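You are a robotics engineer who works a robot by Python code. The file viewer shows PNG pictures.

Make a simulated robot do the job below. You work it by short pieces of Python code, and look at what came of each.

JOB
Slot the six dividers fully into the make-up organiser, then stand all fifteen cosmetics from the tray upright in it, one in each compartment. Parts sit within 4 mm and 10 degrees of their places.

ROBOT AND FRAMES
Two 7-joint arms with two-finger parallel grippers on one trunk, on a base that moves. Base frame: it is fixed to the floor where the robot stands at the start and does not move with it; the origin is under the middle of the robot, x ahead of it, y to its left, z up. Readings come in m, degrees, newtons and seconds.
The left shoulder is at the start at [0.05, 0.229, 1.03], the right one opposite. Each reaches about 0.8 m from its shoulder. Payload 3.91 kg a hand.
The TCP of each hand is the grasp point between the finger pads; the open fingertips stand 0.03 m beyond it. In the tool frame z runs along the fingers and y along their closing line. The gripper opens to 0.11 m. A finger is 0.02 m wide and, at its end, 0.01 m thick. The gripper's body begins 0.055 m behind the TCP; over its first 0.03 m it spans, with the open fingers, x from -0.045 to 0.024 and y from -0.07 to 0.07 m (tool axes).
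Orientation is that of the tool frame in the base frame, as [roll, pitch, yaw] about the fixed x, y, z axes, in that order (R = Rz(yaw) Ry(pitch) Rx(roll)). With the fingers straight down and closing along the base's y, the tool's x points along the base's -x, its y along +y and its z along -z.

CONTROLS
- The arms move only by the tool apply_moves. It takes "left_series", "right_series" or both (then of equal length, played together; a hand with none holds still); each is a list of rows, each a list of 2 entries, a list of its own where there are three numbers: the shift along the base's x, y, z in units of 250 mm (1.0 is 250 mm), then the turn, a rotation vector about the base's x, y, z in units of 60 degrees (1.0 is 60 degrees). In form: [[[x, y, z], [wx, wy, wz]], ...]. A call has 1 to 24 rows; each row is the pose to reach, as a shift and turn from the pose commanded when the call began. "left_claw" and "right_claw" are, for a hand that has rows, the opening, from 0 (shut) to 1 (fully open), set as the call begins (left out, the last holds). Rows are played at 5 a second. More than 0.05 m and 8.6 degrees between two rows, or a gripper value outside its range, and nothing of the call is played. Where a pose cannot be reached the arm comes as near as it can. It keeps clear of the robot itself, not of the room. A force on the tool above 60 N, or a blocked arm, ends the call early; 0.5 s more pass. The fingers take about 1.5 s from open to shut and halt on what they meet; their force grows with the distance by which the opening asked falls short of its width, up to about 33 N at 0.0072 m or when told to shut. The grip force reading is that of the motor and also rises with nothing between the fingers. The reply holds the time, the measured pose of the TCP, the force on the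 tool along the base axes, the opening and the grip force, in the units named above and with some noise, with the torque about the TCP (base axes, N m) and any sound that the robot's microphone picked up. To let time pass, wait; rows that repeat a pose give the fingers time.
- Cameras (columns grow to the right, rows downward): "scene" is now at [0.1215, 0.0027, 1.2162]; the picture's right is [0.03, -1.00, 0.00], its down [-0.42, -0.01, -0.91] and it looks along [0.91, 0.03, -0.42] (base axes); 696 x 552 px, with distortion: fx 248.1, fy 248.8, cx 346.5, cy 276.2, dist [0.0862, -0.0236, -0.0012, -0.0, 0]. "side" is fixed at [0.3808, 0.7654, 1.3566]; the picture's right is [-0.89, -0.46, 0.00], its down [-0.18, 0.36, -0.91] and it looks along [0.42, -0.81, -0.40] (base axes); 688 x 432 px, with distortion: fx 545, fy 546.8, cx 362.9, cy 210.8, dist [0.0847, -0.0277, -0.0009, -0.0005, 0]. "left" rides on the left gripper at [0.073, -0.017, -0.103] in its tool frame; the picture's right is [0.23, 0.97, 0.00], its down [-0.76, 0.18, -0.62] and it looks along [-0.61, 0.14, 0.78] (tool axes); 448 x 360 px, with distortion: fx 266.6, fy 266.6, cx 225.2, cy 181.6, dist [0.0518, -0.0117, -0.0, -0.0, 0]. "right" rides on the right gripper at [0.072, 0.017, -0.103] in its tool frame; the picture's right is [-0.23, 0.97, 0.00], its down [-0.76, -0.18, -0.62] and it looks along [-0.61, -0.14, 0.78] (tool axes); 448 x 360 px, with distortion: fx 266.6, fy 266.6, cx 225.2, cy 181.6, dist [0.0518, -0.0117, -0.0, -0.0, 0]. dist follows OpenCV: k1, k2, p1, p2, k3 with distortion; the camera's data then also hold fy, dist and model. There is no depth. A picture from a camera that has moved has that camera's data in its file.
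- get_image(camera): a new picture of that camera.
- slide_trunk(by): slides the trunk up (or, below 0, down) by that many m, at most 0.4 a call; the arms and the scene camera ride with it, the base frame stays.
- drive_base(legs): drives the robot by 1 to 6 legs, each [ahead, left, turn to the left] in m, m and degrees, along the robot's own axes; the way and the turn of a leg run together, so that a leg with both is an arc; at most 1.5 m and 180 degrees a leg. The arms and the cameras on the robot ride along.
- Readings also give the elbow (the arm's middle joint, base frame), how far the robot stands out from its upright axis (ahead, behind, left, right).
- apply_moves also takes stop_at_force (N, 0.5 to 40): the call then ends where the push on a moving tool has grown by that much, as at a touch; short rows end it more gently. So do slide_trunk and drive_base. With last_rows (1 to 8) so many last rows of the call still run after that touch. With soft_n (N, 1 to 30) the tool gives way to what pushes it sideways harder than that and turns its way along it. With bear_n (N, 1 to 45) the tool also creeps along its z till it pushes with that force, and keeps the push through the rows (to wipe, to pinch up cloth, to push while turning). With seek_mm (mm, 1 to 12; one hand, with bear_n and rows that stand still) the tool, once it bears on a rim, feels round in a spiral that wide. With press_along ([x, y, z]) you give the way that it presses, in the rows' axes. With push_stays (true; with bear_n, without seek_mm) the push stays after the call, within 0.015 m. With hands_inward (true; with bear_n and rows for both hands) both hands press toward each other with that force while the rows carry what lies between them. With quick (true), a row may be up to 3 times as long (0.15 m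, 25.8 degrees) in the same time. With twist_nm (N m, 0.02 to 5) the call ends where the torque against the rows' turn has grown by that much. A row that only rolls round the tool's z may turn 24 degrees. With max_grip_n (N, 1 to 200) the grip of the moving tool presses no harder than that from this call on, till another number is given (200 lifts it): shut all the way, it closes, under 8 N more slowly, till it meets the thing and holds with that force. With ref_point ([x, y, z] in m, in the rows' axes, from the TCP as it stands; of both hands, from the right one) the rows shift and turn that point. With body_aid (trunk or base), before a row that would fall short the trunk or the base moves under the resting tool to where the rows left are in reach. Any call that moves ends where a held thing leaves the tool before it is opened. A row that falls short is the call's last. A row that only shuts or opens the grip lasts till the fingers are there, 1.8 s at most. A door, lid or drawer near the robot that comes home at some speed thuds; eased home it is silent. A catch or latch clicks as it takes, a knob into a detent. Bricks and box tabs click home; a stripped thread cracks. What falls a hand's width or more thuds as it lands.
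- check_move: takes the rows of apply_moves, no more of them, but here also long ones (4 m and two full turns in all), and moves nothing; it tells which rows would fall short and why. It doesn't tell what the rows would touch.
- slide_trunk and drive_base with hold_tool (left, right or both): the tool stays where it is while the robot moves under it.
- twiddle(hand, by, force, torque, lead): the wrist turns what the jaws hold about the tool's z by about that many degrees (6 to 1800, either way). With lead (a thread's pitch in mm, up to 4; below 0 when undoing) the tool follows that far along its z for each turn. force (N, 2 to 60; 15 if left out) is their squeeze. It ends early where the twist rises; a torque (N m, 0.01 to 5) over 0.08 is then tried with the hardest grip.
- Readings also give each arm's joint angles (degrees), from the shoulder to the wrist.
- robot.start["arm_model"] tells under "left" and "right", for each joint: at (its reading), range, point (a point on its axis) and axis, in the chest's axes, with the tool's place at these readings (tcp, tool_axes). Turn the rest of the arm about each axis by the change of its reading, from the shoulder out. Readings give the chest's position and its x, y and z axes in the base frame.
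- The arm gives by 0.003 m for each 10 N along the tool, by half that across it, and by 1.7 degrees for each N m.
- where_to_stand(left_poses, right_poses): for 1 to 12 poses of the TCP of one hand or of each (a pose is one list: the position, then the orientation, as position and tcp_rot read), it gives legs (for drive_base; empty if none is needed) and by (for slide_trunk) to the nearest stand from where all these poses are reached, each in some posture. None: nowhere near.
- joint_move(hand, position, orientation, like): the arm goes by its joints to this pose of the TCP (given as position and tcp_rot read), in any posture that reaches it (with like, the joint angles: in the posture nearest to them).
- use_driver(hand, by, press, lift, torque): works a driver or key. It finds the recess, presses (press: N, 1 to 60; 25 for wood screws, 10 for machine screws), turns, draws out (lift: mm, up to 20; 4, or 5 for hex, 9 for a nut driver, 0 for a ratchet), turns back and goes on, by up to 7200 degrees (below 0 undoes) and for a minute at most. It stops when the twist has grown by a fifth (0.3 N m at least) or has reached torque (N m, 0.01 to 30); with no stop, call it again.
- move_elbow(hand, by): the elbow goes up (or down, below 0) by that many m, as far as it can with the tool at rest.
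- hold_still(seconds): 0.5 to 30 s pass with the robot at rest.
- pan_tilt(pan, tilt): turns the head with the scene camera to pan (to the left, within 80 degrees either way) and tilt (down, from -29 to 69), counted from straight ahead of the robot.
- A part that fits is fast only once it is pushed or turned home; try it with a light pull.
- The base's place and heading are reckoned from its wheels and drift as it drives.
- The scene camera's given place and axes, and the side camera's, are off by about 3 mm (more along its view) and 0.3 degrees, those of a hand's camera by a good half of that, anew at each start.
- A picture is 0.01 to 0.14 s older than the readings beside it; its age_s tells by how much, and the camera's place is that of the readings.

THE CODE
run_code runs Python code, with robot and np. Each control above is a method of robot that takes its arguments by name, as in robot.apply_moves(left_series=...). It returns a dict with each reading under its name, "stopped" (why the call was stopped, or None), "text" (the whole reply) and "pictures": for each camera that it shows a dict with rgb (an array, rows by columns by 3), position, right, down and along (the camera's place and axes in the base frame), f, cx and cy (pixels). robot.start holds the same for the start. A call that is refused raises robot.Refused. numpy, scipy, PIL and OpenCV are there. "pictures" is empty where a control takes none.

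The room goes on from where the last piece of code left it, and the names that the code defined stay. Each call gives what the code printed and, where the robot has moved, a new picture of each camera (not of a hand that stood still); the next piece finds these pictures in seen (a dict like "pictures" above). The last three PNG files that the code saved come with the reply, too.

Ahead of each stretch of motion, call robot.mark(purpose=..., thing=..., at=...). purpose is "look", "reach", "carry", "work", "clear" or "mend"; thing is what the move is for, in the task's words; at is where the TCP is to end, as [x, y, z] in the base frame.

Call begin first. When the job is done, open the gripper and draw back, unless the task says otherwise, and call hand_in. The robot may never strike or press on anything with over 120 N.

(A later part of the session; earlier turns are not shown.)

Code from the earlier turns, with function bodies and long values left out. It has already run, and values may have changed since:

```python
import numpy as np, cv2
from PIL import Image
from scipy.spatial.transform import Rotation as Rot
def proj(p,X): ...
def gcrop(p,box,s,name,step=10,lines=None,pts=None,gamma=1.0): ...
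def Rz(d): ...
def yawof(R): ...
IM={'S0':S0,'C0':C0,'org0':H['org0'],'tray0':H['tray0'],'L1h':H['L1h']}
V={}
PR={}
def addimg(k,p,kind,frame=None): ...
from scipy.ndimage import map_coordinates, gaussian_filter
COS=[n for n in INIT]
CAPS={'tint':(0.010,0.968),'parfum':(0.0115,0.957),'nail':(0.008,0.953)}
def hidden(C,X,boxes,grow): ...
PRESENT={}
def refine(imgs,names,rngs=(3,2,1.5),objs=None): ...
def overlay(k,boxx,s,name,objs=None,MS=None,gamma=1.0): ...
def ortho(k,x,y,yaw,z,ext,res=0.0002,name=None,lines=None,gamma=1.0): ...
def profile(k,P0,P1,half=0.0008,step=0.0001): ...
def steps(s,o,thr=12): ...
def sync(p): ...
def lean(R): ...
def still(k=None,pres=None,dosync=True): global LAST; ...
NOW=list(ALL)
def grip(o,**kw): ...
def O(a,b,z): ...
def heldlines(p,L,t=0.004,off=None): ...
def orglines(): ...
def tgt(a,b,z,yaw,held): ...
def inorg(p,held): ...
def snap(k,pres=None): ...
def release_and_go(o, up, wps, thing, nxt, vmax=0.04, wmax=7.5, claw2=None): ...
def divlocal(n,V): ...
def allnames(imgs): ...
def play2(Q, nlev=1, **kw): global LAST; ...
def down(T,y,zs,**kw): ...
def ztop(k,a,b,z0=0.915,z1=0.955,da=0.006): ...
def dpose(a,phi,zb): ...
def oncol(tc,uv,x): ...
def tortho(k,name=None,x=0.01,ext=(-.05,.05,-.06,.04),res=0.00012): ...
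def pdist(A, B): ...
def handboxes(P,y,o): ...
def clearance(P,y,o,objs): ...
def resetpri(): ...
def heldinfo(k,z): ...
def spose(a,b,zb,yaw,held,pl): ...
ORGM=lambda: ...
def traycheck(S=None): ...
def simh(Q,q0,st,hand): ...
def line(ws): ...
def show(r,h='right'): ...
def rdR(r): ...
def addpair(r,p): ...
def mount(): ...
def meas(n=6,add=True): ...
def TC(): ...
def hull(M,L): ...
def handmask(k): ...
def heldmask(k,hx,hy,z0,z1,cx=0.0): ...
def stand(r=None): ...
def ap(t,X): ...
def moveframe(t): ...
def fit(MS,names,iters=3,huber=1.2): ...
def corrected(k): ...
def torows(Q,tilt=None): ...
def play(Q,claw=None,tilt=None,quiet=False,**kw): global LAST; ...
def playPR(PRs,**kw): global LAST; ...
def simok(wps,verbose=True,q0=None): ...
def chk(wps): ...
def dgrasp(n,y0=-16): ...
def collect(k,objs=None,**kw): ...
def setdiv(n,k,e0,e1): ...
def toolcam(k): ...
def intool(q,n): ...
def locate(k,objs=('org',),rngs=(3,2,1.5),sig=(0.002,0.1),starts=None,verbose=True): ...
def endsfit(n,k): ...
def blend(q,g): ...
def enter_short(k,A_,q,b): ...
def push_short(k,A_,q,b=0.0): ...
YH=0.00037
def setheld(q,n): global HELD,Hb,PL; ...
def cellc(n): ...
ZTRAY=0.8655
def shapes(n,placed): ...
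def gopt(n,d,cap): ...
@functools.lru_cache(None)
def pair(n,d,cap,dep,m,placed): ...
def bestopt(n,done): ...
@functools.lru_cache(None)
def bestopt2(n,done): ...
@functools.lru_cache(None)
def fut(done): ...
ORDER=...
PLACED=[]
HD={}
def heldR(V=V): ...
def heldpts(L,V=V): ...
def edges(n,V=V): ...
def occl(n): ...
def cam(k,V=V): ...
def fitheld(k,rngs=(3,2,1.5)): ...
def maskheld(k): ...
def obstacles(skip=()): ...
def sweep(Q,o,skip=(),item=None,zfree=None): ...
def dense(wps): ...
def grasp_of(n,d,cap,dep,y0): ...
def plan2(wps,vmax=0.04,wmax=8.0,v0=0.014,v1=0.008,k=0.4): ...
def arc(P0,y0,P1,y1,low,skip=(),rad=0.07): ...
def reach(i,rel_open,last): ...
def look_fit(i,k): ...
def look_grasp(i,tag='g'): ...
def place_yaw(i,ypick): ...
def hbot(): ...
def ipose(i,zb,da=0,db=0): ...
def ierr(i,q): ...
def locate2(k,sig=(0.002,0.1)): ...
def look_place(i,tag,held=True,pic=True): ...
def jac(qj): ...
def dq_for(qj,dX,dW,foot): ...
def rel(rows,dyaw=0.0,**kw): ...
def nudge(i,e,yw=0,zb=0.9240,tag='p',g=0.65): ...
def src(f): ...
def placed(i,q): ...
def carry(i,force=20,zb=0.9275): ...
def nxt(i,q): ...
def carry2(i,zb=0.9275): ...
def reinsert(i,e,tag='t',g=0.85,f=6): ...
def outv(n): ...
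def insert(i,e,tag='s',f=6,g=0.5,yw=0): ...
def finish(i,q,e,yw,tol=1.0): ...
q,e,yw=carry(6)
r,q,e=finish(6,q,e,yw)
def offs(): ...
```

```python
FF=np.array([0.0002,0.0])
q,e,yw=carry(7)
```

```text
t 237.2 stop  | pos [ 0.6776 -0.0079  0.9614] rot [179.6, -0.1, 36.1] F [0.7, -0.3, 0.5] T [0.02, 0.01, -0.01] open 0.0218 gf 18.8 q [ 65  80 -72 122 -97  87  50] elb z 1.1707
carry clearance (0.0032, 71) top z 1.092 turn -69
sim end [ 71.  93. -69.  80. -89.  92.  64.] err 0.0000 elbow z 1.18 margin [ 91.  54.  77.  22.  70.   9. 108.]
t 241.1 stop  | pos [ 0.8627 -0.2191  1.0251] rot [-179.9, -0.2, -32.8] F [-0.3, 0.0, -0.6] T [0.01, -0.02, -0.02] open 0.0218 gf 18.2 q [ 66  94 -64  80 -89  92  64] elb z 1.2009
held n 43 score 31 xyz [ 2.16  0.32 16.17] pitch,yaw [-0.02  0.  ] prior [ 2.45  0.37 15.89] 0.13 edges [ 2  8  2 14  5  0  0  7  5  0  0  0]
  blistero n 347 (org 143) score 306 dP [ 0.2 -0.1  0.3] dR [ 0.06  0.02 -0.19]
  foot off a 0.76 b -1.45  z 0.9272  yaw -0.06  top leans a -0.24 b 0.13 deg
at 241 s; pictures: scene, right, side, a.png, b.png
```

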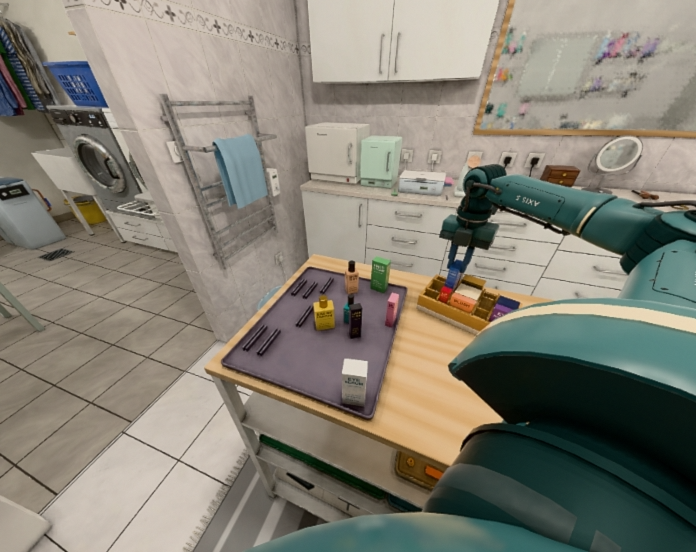

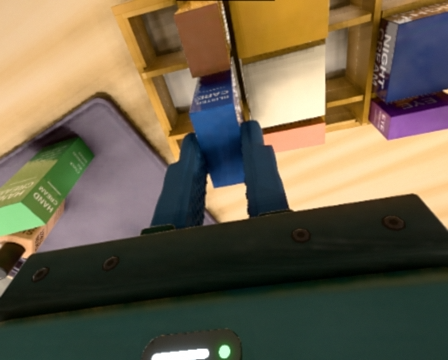

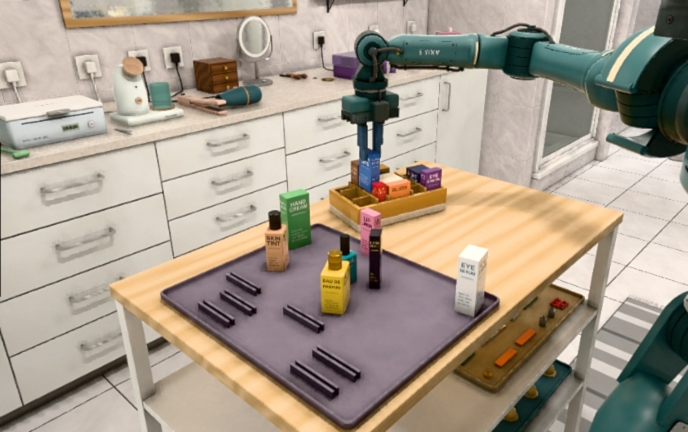

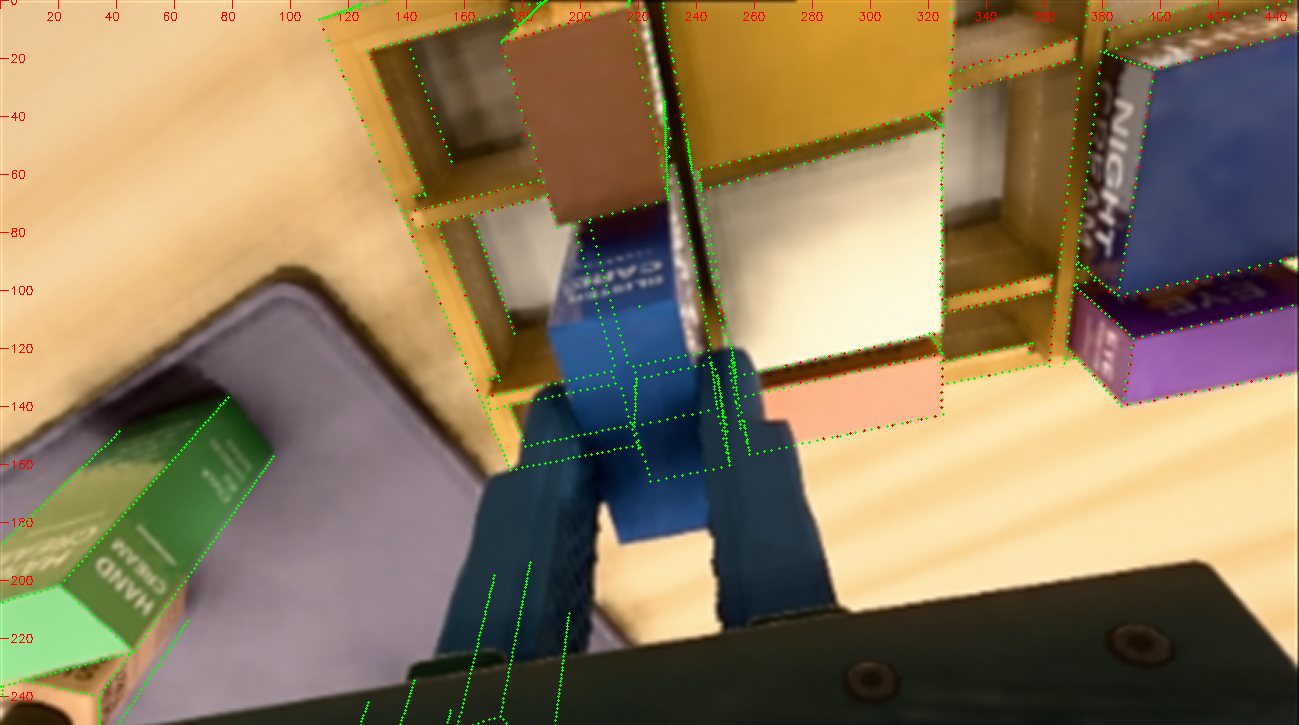

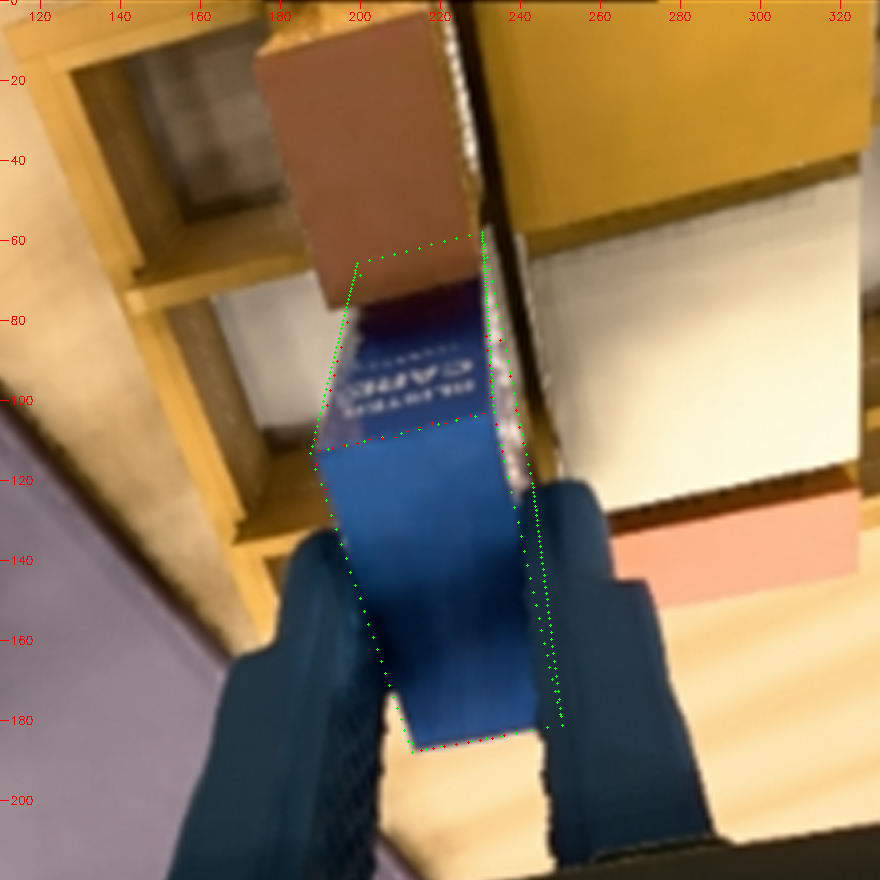

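```python
PR['held.p']=(PR['held.p'][0]+0.2,0.1);fitheld('blistero');e,yw=ierr(7,q)
r,q,e=finish(7,q,e,yw)
```

```text
held n 43 score 32 xyz [ 2.29  0.31 15.95] pitch,yaw [ 0.3 -0. ] prior [ 2.45  0.37 15.89] 0.33 edges [ 2  8  2 14  5  0  0  6  6  0  0  0]
  foot off a 0.77 b -2.03  z 0.9274  yaw -0.05  top leans a -0.24 b 0.45 deg
t 241.8 stop  | pos [ 0.862  -0.2162  1.0205] rot [-179.9, -0.3, -32.8] F [-0.4, -0.4, -0.2] T [0.0, 0.04, 0.0] open 0.0218 gf 17.9 q [ 66  94 -64  80 -89  91  64] elb z 1.2015
  blisterp n 342 (org 155) score 300 dP [ 0.3  0.6 -0.9] dR [-0.03  0.05 -0.18]
  foot off a 1.32 b 0.25  z 0.9238  yaw -0.02  top leans a -0.27 b 0.49 deg
t 242.3 stop  | pos [ 0.8619 -0.2187  1.0209] rot [-179.9, -0.2, -32.8] F [0.6, 0.0, -0.1] T [0.0, -0.01, 0.01] open 0.0218 gf 18.8 q [ 66  94 -64  80 -89  91  64] elb z 1.2015
  blisterq n 354 (org 164) score 311 dP [ 0.9  0.  -0.1] dR [-0.    0.   -0.08]
  foot off a 0.51 b -0.34  z 0.9237  yaw -0.03  top leans a -0.25 b 0.47 deg
t 245.4 stop stopped in row 12 (right hand): the force on the tool change | pos [ 0.8604 -0.218   0.9758] rot [-179.9, -0.3, -32.8] F [0.2, -0.5, 0.1] T [0.03, 0.01, 0.03] open 0.0218 gf 18.5 q [ 61  94 -68  80 -87  83  64] elb z 1.203
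held n 42 score 31 xyz [ 2.18  0.16 15.9 ] pitch,yaw [0.31 0.07] prior [ 2.45  0.37 15.89] 0.33 edges [ 2  8  2 14  5  0  1  1  7  0  0  2]
  blisters n 367 (org 184) score 311 dP [ 0.6  0.2 -1.5] dR [-0.04 -0.06 -0.07]
  foot off a -0.18 b 0.39  z 0.8786  yaw -0.02  top leans a -0.26 b 0.60 deg
at 245 s; pictures: scene, right, side
```

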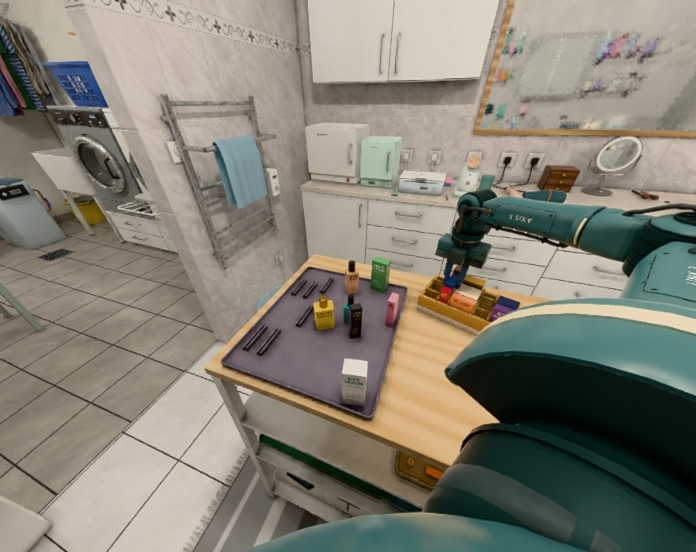

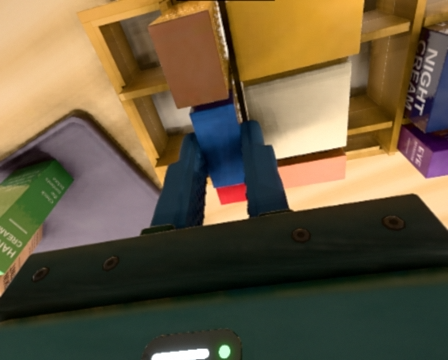

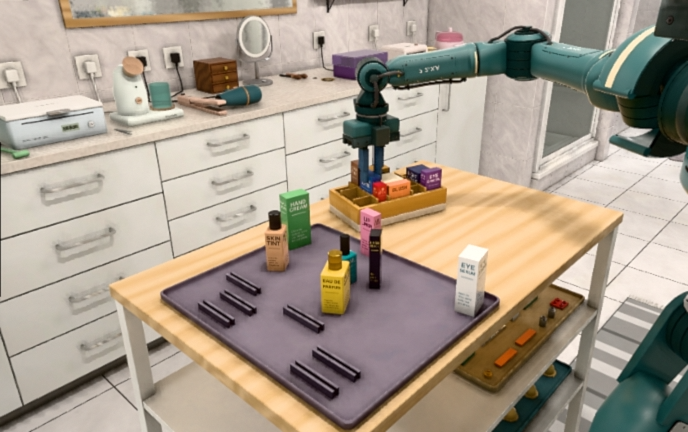

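```python
qg=nxt(7,q)
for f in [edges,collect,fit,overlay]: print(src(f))
```

```text
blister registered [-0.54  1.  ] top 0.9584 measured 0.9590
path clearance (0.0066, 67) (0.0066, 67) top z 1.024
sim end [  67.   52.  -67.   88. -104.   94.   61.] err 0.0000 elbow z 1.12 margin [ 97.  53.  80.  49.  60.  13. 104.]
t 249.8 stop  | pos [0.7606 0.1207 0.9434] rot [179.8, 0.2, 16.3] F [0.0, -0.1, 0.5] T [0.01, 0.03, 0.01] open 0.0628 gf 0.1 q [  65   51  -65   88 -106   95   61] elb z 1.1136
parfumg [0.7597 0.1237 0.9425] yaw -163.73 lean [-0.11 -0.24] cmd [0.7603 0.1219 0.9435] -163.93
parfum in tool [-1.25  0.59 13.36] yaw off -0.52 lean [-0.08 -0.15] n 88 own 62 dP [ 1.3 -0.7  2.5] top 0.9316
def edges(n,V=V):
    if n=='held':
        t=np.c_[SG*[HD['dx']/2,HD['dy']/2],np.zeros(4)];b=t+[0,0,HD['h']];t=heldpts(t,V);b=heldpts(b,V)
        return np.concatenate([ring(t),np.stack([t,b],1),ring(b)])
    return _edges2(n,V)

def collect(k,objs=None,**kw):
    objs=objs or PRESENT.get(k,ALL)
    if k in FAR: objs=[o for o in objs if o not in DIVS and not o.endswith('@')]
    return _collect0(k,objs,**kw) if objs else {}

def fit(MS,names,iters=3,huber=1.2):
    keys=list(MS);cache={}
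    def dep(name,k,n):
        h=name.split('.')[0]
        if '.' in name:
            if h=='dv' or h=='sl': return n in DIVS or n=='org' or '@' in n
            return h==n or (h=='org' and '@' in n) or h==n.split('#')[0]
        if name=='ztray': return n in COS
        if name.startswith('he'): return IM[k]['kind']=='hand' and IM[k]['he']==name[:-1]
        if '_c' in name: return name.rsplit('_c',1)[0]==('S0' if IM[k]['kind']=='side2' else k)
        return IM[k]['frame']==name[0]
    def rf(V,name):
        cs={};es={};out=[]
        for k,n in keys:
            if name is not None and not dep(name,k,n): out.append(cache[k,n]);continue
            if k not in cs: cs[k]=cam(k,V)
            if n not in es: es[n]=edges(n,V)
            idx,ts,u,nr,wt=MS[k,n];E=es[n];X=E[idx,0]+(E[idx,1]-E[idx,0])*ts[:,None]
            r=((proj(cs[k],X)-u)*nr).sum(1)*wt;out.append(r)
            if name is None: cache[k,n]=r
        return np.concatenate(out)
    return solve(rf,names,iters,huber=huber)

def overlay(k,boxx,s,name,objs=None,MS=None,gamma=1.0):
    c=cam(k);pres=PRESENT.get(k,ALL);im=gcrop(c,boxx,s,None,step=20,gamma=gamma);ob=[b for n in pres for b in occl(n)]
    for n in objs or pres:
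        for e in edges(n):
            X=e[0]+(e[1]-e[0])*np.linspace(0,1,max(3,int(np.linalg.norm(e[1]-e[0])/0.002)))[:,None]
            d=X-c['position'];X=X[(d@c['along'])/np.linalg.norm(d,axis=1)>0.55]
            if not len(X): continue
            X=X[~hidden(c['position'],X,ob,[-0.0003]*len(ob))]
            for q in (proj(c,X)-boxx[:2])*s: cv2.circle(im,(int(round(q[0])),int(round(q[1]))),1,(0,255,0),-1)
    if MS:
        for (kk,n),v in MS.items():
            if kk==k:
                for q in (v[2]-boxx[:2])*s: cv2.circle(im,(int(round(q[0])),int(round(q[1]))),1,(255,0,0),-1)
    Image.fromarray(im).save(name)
at 250 s; pictures: scene, right, side, a.png
```

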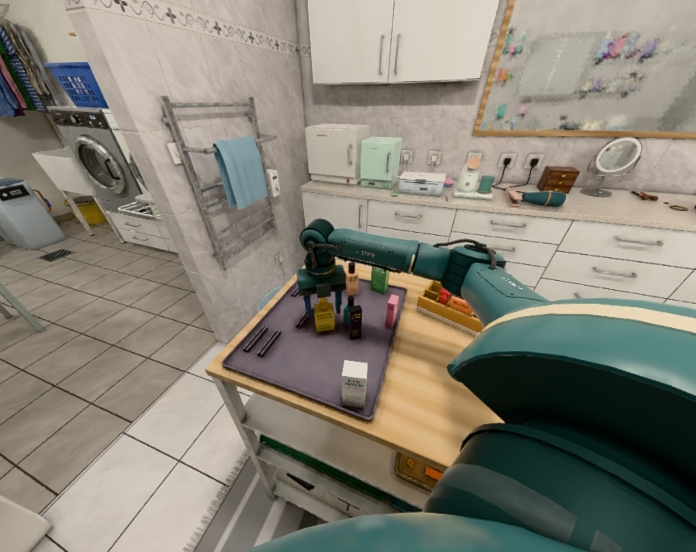

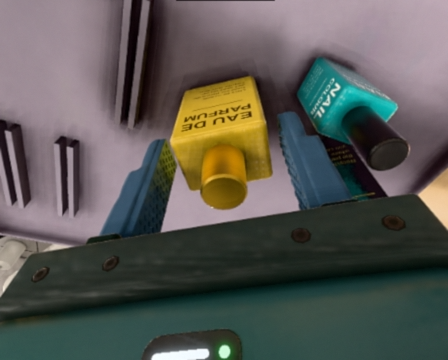

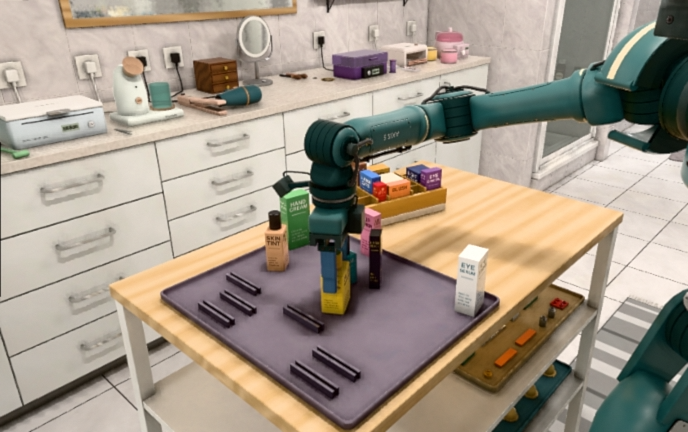

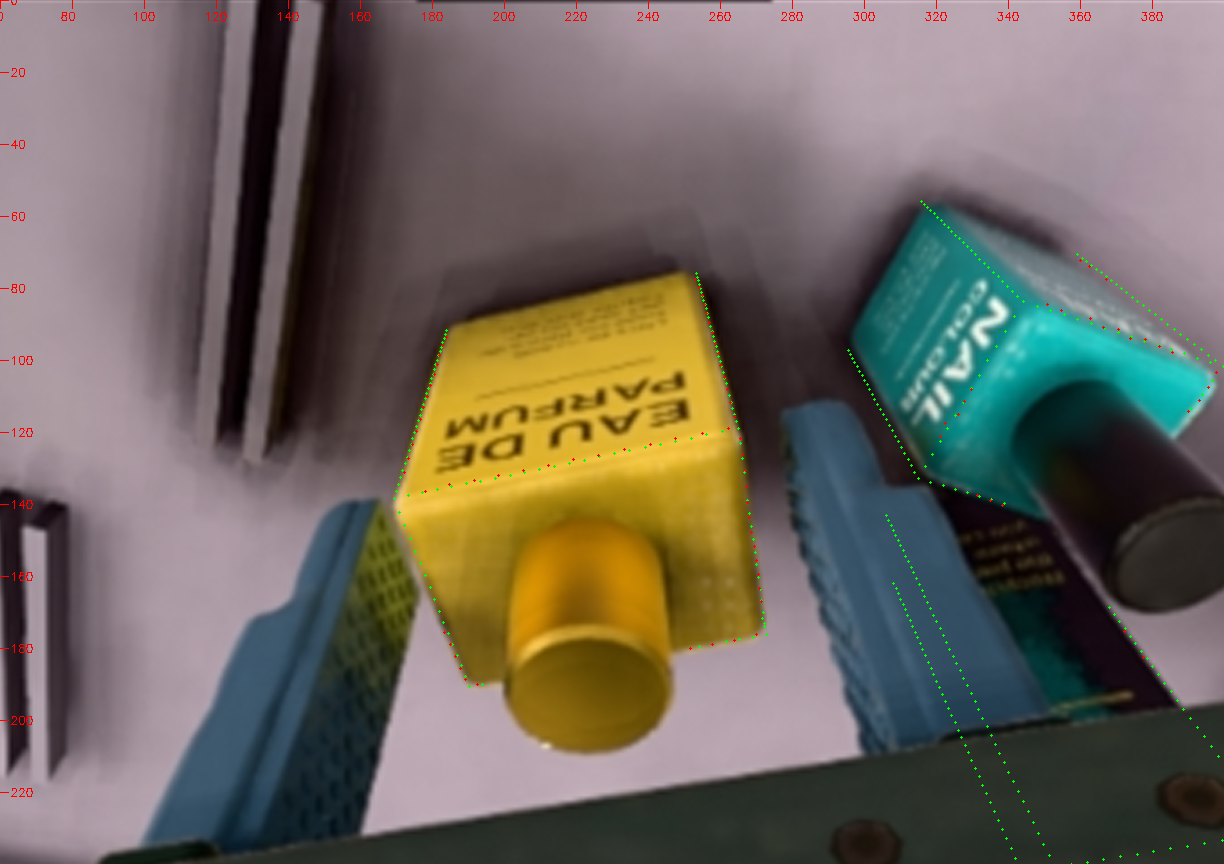

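```python
from scipy.spatial import ConvexHull
from scipy.ndimage import map_coordinates,gaussian_filter1d
from scipy.optimize import least_squares
_i=np.arange(160)+.5;SPH=np.c_[np.sqrt(1-(1-_i/80)**2)*np.cos(2.39996*_i),np.sqrt(1-(1-_i/80)**2)*np.sin(2.39996*_i),1-_i/80]
SPH=np.vstack([SPH,np.eye(3),-np.eye(3)]+[np.roll(np.c_[np.cos(np.arange(24)*np.pi/12),np.sin(np.arange(24)*np.pi/12),np.zeros(24)],s_,1) for s_ in range(3)])
def bclouds(b):
    ro=b['ro'];C=np.array([(sx*(b['dx']/2-ro),sy*(b['dy']/2-ro),z) for sx in(-1,1) for sy in(-1,1) for z in(ro,b['h']-ro)])
    B=(C[:,None]+ro*SPH[None]).reshape(-1,3);an=np.arange(64)*np.pi/32;e=0.0007
    K=np.vstack([np.c_[(b['rc']-e+e*np.cos(t))*np.cos(an),(b['rc']-e+e*np.cos(t))*np.sin(an),np.full(64,-b['hc']+e-e*np.sin(t))] for t in np.linspace(0,np.pi/2,5)]+[np.c_[b['rc']*np.cos(an),b['rc']*np.sin(an),np.zeros(64)]])
    R=Rot.from_euler('yz',[b['p'],b['yaw']],degrees=True).as_matrix();T=[b['x'],b['y'],b['z']];c=TC()
    return proj(c,B@R.T+T),proj(c,K@R.T+T)
def bfit(k,b0,sig,rngs=(3,2,1.5),name='b.png',extra=None,boxx=(130,30,320,230)):
    p=IM[k];g=gaussian_filter(p['rgb'].astype(float),(.5,.5,0));mk=p.pop('mask',None);M0=handmask(k).copy()
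    if mk is not None: p['mask']=mk
    if extra is not None: M0=M0|extra
    b=dict(b0);keys=list(sig)
    for rg in rngs:
        cl=bclouds(b);S=[];MK=np.zeros((360,448),np.uint8);cv2.fillConvexPoly(MK,cv2.convexHull(np.round(cl[1]).astype(np.int32)),1);MK=cv2.dilate(MK,np.ones((7,7),np.uint8))
        for w,U in enumerate(cl):
            H=U[ConvexHull(U).vertices];H=np.vstack([H,H[:1]]);L=np.r_[0,np.cumsum(np.linalg.norm(np.diff(H,axis=0),axis=1))]
            at=lambda s:np.c_[np.interp(s%L[-1],L,H[:,0]),np.interp(s%L[-1],L,H[:,1])]
            ss=np.arange(0,L[-1],2.5);u=at(ss);tg=at(ss+1)-at(ss-1);tg/=np.linalg.norm(tg,axis=1)[:,None];nr=np.c_[tg[:,1],-tg[:,0]]
            ok=M0[u[:,1].astype(int),u[:,0].astype(int)]==0
            if w==0: ok&=MK[u[:,1].astype(int),u[:,0].astype(int)]==0
            s=np.arange(-rg-.5,rg+.51,.25);W=u[:,None]+s[None,:,None]*nr[:,None]
            pr=np.stack([map_coordinates(g[...,ch],[W[...,1],W[...,0]],order=1) for ch in range(3)],-1);G=np.linalg.norm(pr[:,4:]-pr[:,:-4],axis=2);sc=s[2:-2]
            for i in np.nonzero(ok)[0]:
                jj=int(np.argmax(G[i]))
                if jj in(0,len(sc)-1) or G[i,jj]<9: continue
                lo,hi=max(0,jj-4),min(len(sc),jj+5);ww=np.clip(G[i,lo:hi]-.75*G[i,jj],0,None);S.append((w,*(u[i]+nr[i]*(ww@sc[lo:hi])/ww.sum()),*nr[i],min(1,G[i,jj]/30)))
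        S=np.array(S)
        def rf(x):
            bb=dict(b0);bb.update({a:b0[a]+x[j]*sig[a] for j,a in enumerate(keys)});cl=bclouds(bb);r=np.zeros(len(S))
            for w in(0,1):
                m=S[:,0]==w;r[m]=(cl[w]@S[m,3:5].T).max(0)-(S[m,1:3]*S[m,3:5]).sum(1)
            r=r*S[:,5]/0.7;return np.r_[np.sign(r)*np.sqrt(2*np.log1p(r*r/2)),x]
        o=least_squares(rf,np.array([(b[a]-b0[a])/sig[a] for a in keys])+1e-3,diff_step=None,jac='3-point');b.update({a:b0[a]+o.x[j]*sig[a] for j,a in enumerate(keys)})
    sd=np.sqrt(np.diag(np.linalg.inv(o.jac.T@o.jac)));res=o.fun[:len(S)]
    print('bottle n',len(S),'body',int((S[:,0]==0).sum()),'score %.0f'%np.sum(np.exp(-.5*(res/.6)**2)),' '.join('%s %.2f±%.2f'%(a,b[a]*(1 if a in('p','yaw') else 1000),sd[j]*sig[a]*(1 if a in('p','yaw') else 1000)) for j,a in enumerate(keys)))
    if name:
        s=4.4;im=gcrop(dict(TC(),rgb=p['rgb']),boxx,s,None,step=20)
        for U in bclouds(b):
            H=U[ConvexHull(U).vertices];H=np.vstack([H,H[:1]]);L=np.r_[0,np.cumsum(np.linalg.norm(np.diff(H,axis=0),axis=1))];ss=np.arange(0,L[-1],2)
            for x_,y_ in zip(np.interp(ss,L,H[:,0]),np.interp(ss,L,H[:,1])): cv2.circle(im,(int(round((x_-boxx[0])*s)),int(round((y_-boxx[1])*s))),1,(0,255,0),-1)
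        for x_,y_ in S[:,1:3]: cv2.circle(im,(int(round((x_-boxx[0])*s)),int(round((y_-boxx[1])*s))),1,(255,0,0),-1)
        Image.fromarray(im).save(name)
    return b
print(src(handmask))
b0=dict(x=-0.00125,y=0.0006,z=0.0118,p=0.3,yaw=0.5,ro=0.0015,rc=0.0111,hc=0.0268,h=0.0662,dx=0.036,dy=0.049)
bp=bfit('parfumg',b0,dict(x=.002,y=.002,z=.001,p=.15,yaw=1.5,ro=.001,rc=.0006,hc=.0015,h=.0007))
```

```text
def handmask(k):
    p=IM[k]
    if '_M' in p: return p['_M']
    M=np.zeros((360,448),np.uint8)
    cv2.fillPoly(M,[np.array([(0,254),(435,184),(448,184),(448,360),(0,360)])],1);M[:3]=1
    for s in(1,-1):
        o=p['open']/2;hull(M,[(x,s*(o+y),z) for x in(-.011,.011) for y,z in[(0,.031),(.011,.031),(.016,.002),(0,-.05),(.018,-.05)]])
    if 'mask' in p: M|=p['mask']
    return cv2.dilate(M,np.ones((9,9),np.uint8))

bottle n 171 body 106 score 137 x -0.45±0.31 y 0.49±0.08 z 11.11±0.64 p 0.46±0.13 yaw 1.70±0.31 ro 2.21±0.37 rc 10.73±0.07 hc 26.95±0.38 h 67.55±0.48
at 250 s; pictures: b.png
```

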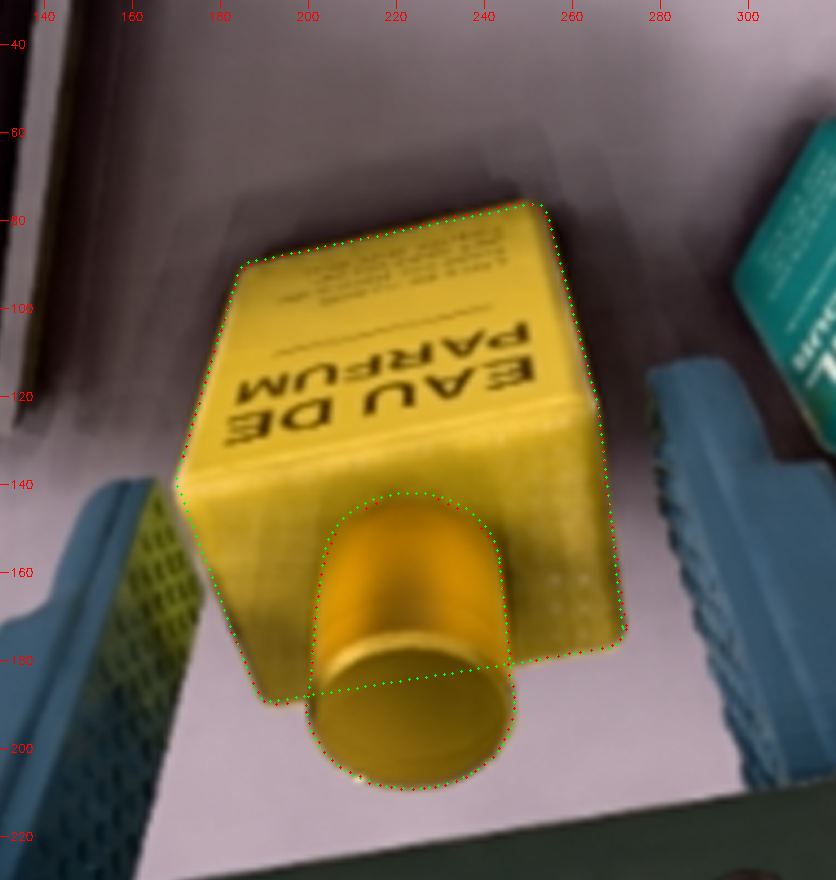

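```python
_fitheld0=fitheld
def fitheld(k,rngs=(3,2,1.5)):
    if not HD['cap']: return _fitheld0(k,rngs)
    if k[-1] not in 'o': return None
    b=bfit(k,HD['b0'],HD['bs']);HD['b']=b
    for a in('x','y','z','p','yaw'): V['held.'+a]=b[a]
    return None
def look_place(i,tag,held=True,pic=True):
    k=ORDER[i][0]+tag;p=meas(5);addimg(k,p,'hand');PRESENT[k]=list(NOW)
    MH=fitheld(k) if held else None;maskheld(k);q,MS=locate2(k);e,yw=ierr(i,q)
    if pic:
        overlay(k,(0,0,448,250),2.9,'a.png',MS=MS)
        if MH: overlay(k+'#',(110,0,330,220),4,'b.png',MS=MH)
    return q,e,yw
V['parfum.z']=ZTRAY+0.0673;CAPS['parfum']=(0.0108,V['parfum.z']+0.027)
HD['X']=np.array([bp['x'],bp['y'],0.0113]);HD['q']['P']=np.array([0.7604,0.1224,0.9441])
HD['b0']=dict(bp,y=YH,yaw=0.0,z=0.0113,h=0.0673);HD['bs']=dict(x=.0005,y=.0003,z=.0004,p=.25,yaw=.25)
FF=np.array([0.0003,0.0])+0.0003*outv('parfum')
q,e,yw=carry(8,force=22)
```

```text
t 250.8 stop  | pos [0.7607 0.1206 0.9435] rot [179.7, 0.1, 16.1] F [0.7, 0.1, 0.2] T [-0.03, 0.02, 0.02] open 0.0489 gf 19.2 q [  65   51  -64   88 -106   95   61] elb z 1.1136
carry clearance (0.0067, 81) top z 1.074 turn 41
sim end [ 64.  86. -63.  74. -92.  91. -25.] err 0.0001 elbow z 1.12 margin [ 94.  61.  83.  54.  59.   6. 110.]
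t 254.6 stop  | pos [ 0.8838 -0.1886  1.006 ] rot [179.9, 0.1, 56.8] F [0.0, 0.2, -1.3] T [0.01, -0.02, -0.04] open 0.0486 gf 19.0 q [ 66  87 -64  75 -92  92 -25] elb z 1.1912
bottle n 117 body 64 score 98 x -0.31±0.16 y 0.55±0.08 z 11.02±0.21 p 0.43±0.13 yaw -0.07±0.20
  parfumo n 90 (org 69) score 82 dP [ 1.3 -0.3 -1.7] dR [-0.   -0.01 -0.07]
  foot off a 1.30 b 0.67  z 0.9267  yaw -0.33  top leans a -0.28 b -0.10 deg
at 255 s; pictures: scene, right, side, b.png, a.png
```

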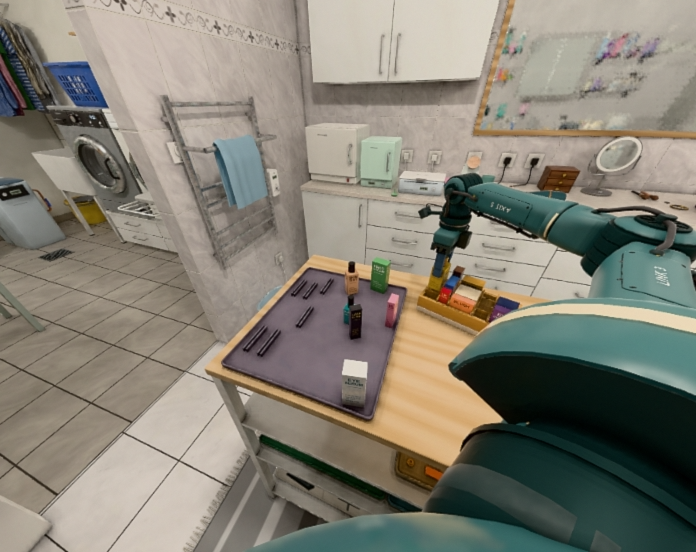

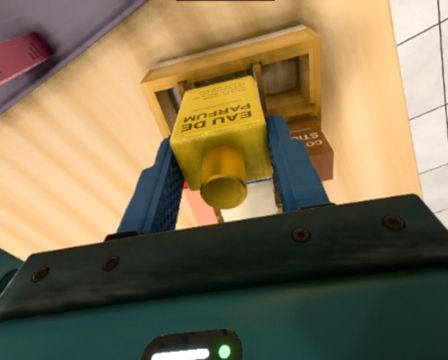

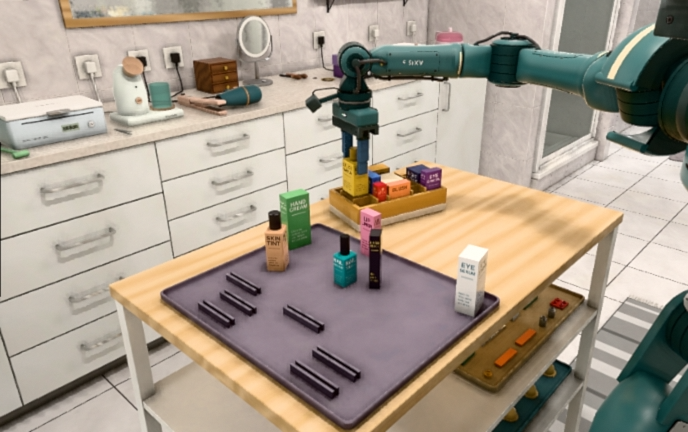

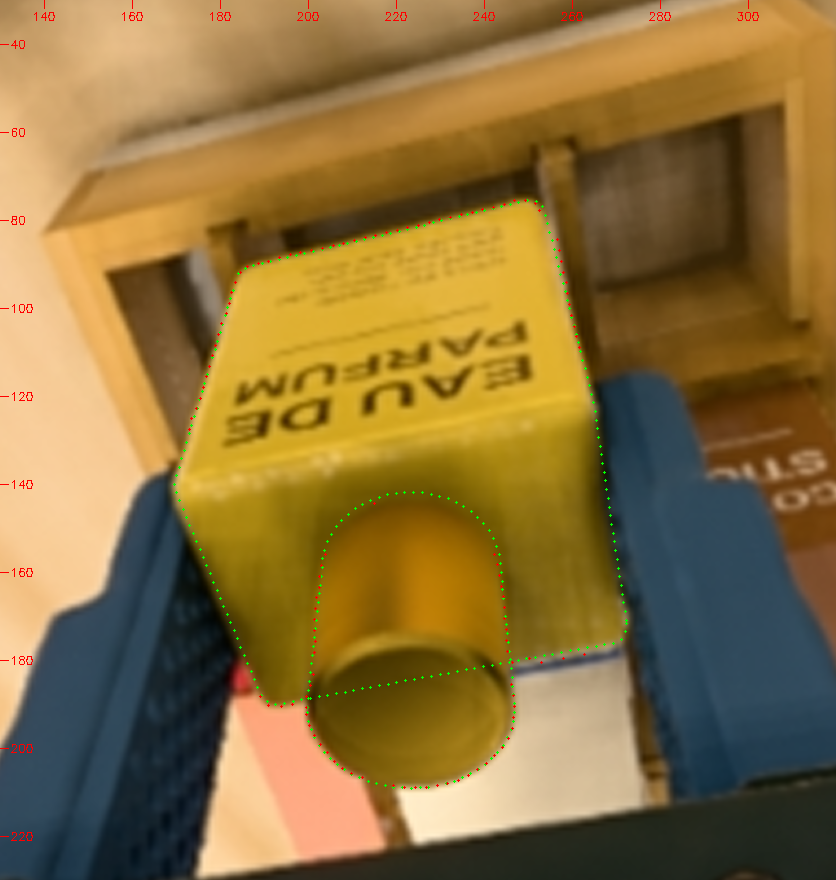

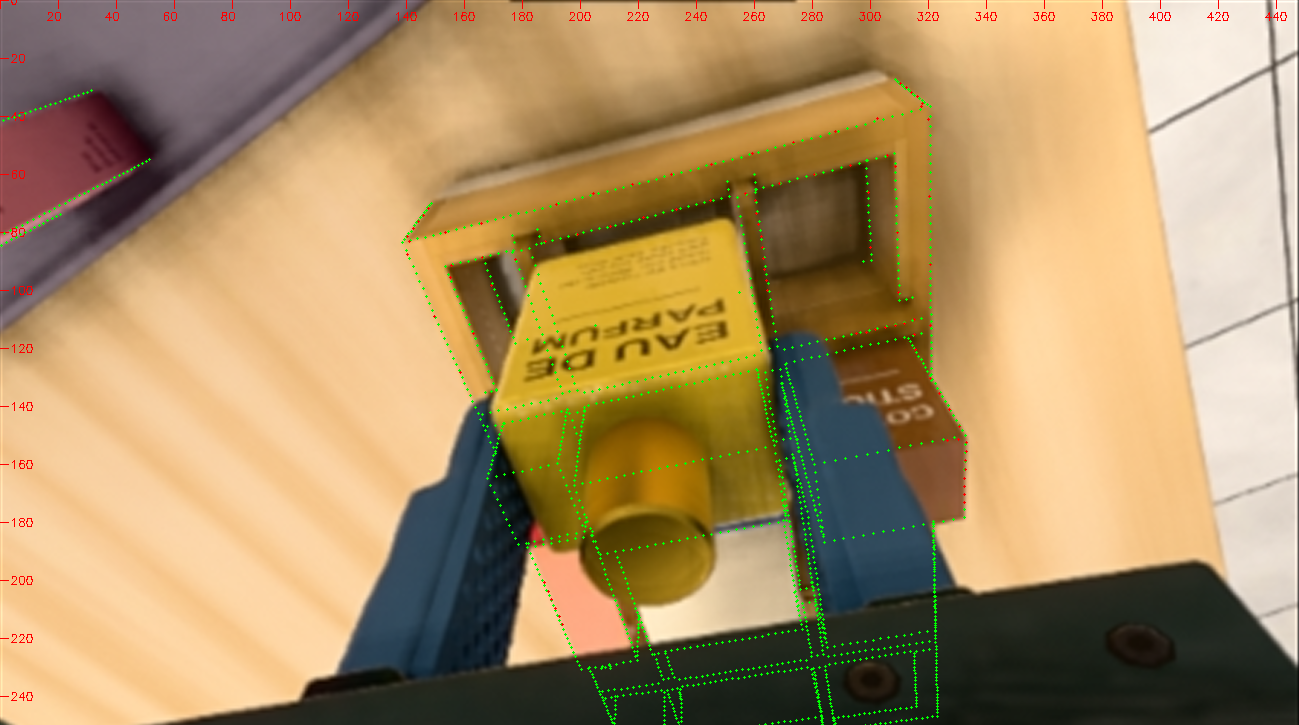

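```python
r,q,e=finish(8,q,e,yw)
```

```text
t 257.8 stop stopped in row 12 (right hand): the force on the tool change | pos [ 0.8849 -0.1913  0.9585] rot [179.8, 0.1, 56.8] F [0.1, 0.3, 1.4] T [-0.06, -0.03, 0.03] open 0.0486 gf 19.2 q [ 61  86 -67  74 -90  83 -25] elb z 1.1843
  parfums n 66 (org 54) score 60 dP [ 0.4  0.6 -1.5] dR [ 0.02  0.01 -0.1 ]
  foot off a -0.76 b -0.68  z 0.8779  yaw -0.34  top leans a -0.32 b -0.07 deg
at 258 s; pictures: scene, right, side
```

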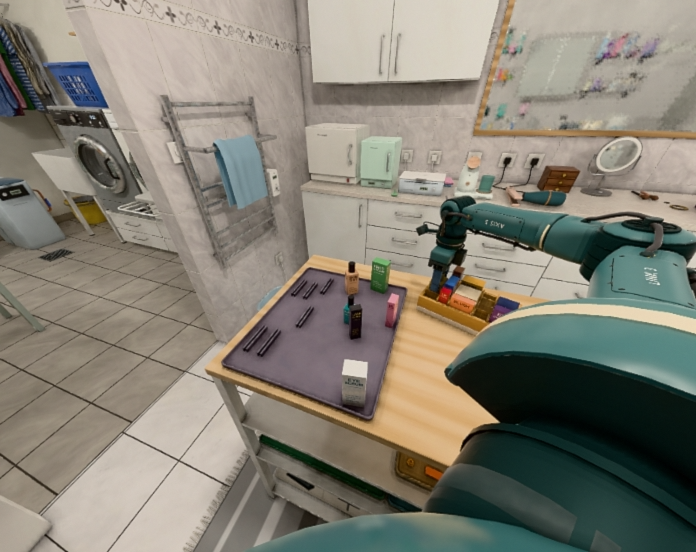

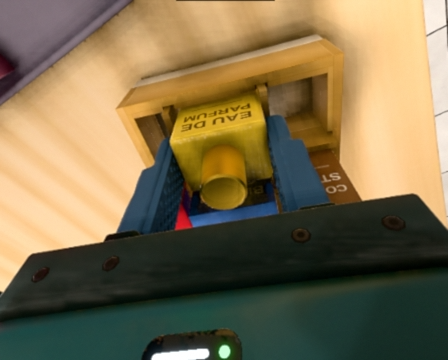

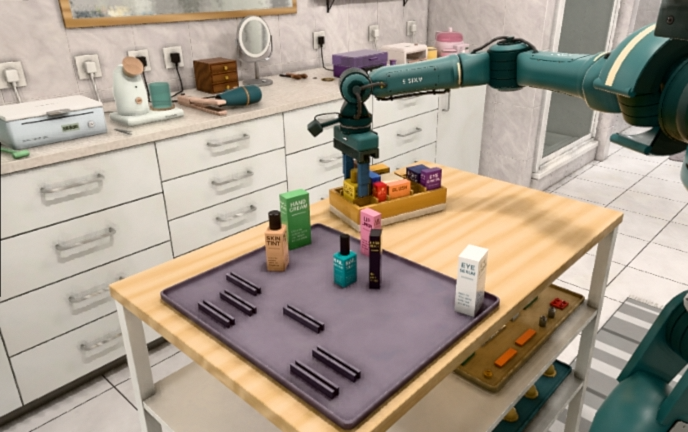

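```python
def locate2(k,sig=(0.002,0.1)):
    PB=[m for m in PLACED if m not in CAPS];objs=ORGM()+PB;q,MS=locate(k,objs,verbose=False,sig=sig)
    names=['%s_c%d'%(k,j) for j in range(6)]
    for m in PB:
        for a,s in zip(('x','y','yaw'),(.0004,.0004,.6)): PR[m+'.'+a]=(V[m+'.'+a],s);names.append(m+'.'+a)
    for rg in(2,1.5): MS=collect(k,objs,rng=rg);sd,res=fit(MS,names,iters=2)
    q=corrected(k);no=sum(len(v[0]) for (kk,m),v in MS.items() if m not in PLACED)
    print('  %s n %d (org %d) score %.0f'%(k,len(res),no,np.sum(np.exp(-0.5*(res/0.8)**2))),'dP',np.round((q['P']-IM[k]['P'])*1000,1),'dR',np.round(Rot.from_matrix(q['R']@IM[k]['R'].T).as_rotvec(degrees=True),2));return q,MS
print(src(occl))
qg=nxt(8,q)
```

```text
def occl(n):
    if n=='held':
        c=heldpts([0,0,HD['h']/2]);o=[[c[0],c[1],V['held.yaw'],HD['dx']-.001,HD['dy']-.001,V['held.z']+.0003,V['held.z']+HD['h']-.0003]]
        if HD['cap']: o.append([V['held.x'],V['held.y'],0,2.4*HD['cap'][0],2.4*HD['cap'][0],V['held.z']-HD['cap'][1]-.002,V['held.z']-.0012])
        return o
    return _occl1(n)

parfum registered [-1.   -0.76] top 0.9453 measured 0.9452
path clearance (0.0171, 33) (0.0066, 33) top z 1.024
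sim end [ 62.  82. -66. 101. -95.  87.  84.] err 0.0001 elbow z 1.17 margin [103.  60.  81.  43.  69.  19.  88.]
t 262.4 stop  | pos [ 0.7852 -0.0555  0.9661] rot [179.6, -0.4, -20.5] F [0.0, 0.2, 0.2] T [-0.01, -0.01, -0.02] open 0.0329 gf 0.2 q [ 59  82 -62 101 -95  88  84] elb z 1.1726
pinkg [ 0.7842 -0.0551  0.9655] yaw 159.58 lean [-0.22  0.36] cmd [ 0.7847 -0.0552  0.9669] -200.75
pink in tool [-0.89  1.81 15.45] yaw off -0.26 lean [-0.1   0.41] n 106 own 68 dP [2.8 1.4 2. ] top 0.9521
at 262 s; pictures: scene, right, side, a.png
```

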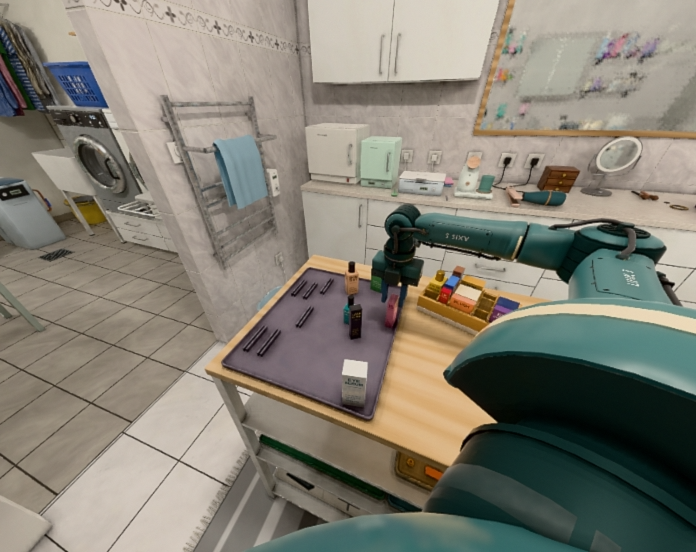

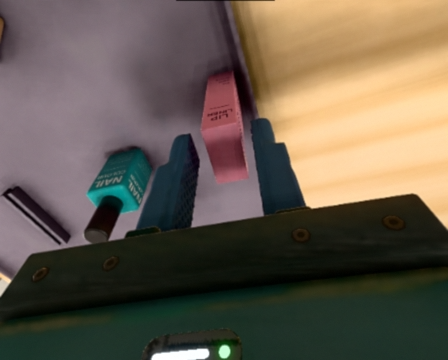

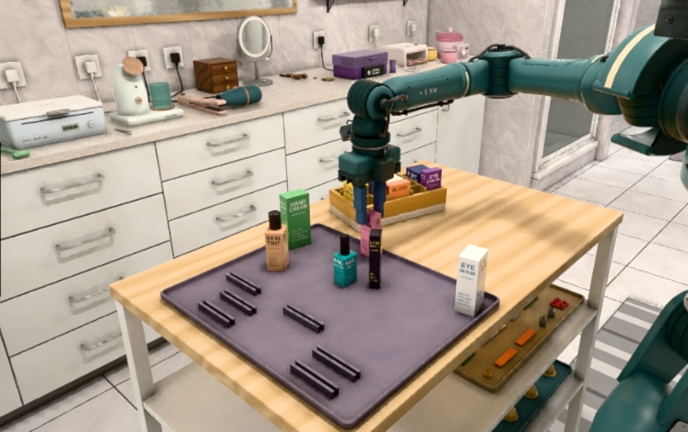

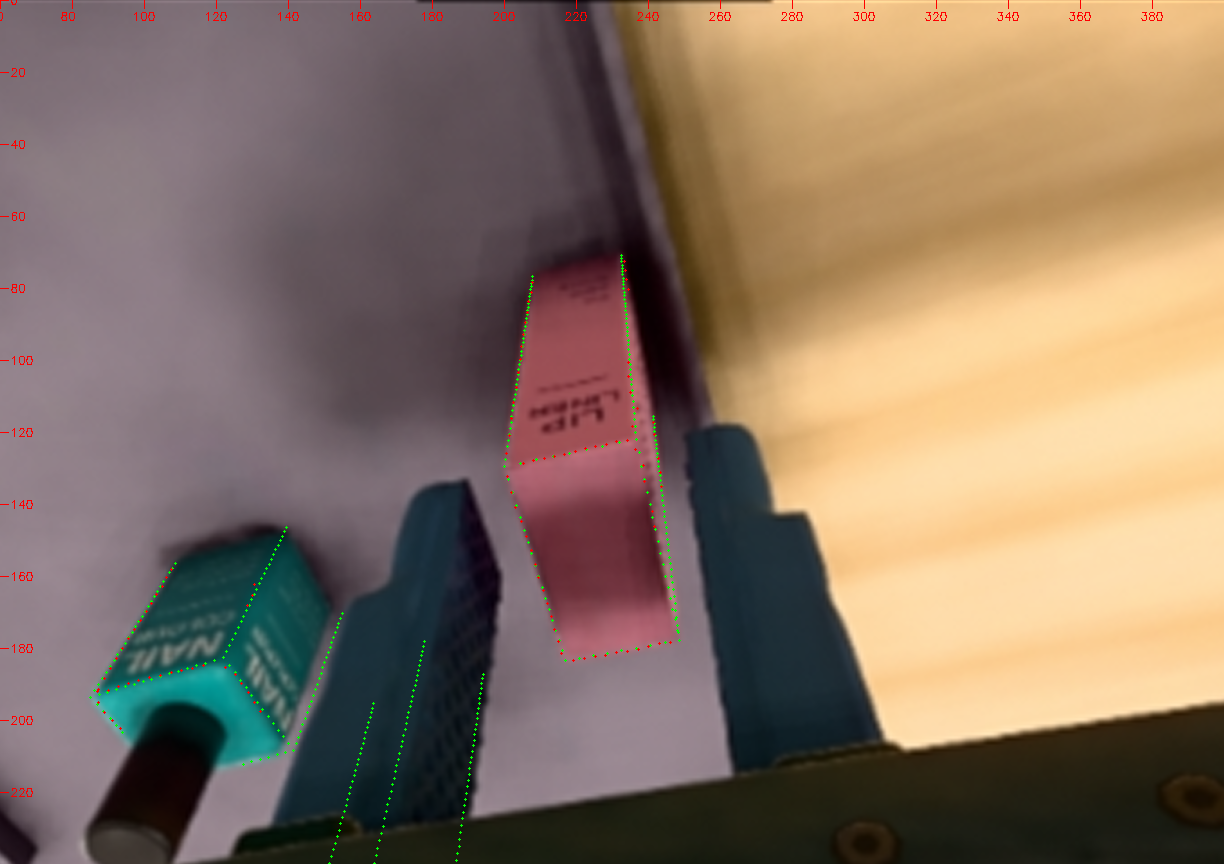

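```python
def look_fit(i,k,pic=True):
    n,d,cap,dep,y0=ORDER[i];near=[m for m in PRESENT[k] if m in COS and m not in PLACED and (m not in CAPS or m==n)]
    locate(k,near,verbose=False,sig=(0.0012,0.1))
    names=['%s_c%d'%(k,j) for j in range(6)]+[n+'.'+a for a in('x','y','yaw','z')]
    for a,s in zip(('x','y','yaw','z'),(.0008,.0008,1.0,.0004)): PR[n+'.'+a]=(V[n+'.'+a],s)
    for rg in(2.5,1.5): MS=collect(k,near,rng=rg);sd,res=fit(MS,names,iters=2)
    q=corrected(k);X=q['R'].T@(np.array([V[n+'.x'],V[n+'.y'],V[n+'.z']])-q['P']);dy=(V[n+'.yaw']+(90 if d=='a' else 0)-yawof(q['R'])+90)%180-90
    print(n,'in tool',np.round(X*1000,2),'yaw off %.2f'%dy,'lean',np.round(lean(q['R'])[:2],2),'n',len(res),'own',len(MS.get((k,n),[[]])[0]),'dP',np.round((q['P']-IM[k]['P'])*1000,1),'top %.4f'%V[n+'.z'])
    if pic: overlay(k,(60,0,400,240),3.0,'a.png',MS=MS)
    HD.update(q=q,X=X,dyaw=dy);return q
def look_grasp(i,tag='g'):
    k=ORDER[i][0]+tag;p=snap(k);return look_fit(i,k,pic=ORDER[i][0] not in CAPS)
V['pink.x'],V['pink.y'],V['pink.yaw'],V['pink.z']=0.7846,-0.0555,-20.7519,0.9519
look_fit(9,'pinkg',pic=False)
assert abs(HD['X'][0])<0.003 and abs(HD['X'][1])<0.003
FF=np.array([0.0002,0.0])+0.0003*outv('pink')
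q,e,yw=carry(9)
```

```text
pink in tool [ 0.01  2.14 13.84] yaw off -0.73 lean [-0.16  0.36] n 65 own 65 dP [0.8 1.2 0.2] top 0.9519
t 263.2 stop  | pos [ 0.7841 -0.0551  0.9686] rot [179.9, -0.1, -20.5] F [0.0, -0.3, -0.4] T [0.01, -0.01, 0.02] open 0.0182 gf 18.1 q [ 59  82 -62 101 -95  88  84] elb z 1.1728
carry clearance (0.0061, 53) top z 1.098 turn 78
sim end [ 64.  90. -60.  85. -90.  94. -17.] err 0.0000 elbow z 1.17 margin [98. 57. 86. 43. 70.  6. 88.]
t 266.9 stop  | pos [ 0.849  -0.1691  1.0294] rot [179.9, 0.1, 56.8] F [-0.1, -0.4, 0.3] T [0.03, 0.0, 0.05] open 0.018 gf 17.0 q [ 61  90 -57  86 -90  94 -17] elb z 1.1981
held n 43 score 27 xyz [ 0.02  0.58 14.3 ] pitch,yaw [0.02 0.  ] prior [ 0.01  0.37 13.84] -0.36 edges [ 0  6  0  7  6  0  0 10  6  0  0  8]
  pinko n 208 (org 64) score 184 dP [-0.7  0.2 -2. ] dR [ 0.01 -0.07 -0.03]
  foot off a -0.77 b 0.34  z 0.9273  yaw -0.40  top leans a 0.12 b 0.12 deg
at 267 s; pictures: scene, right, side, a.png, b.png
```

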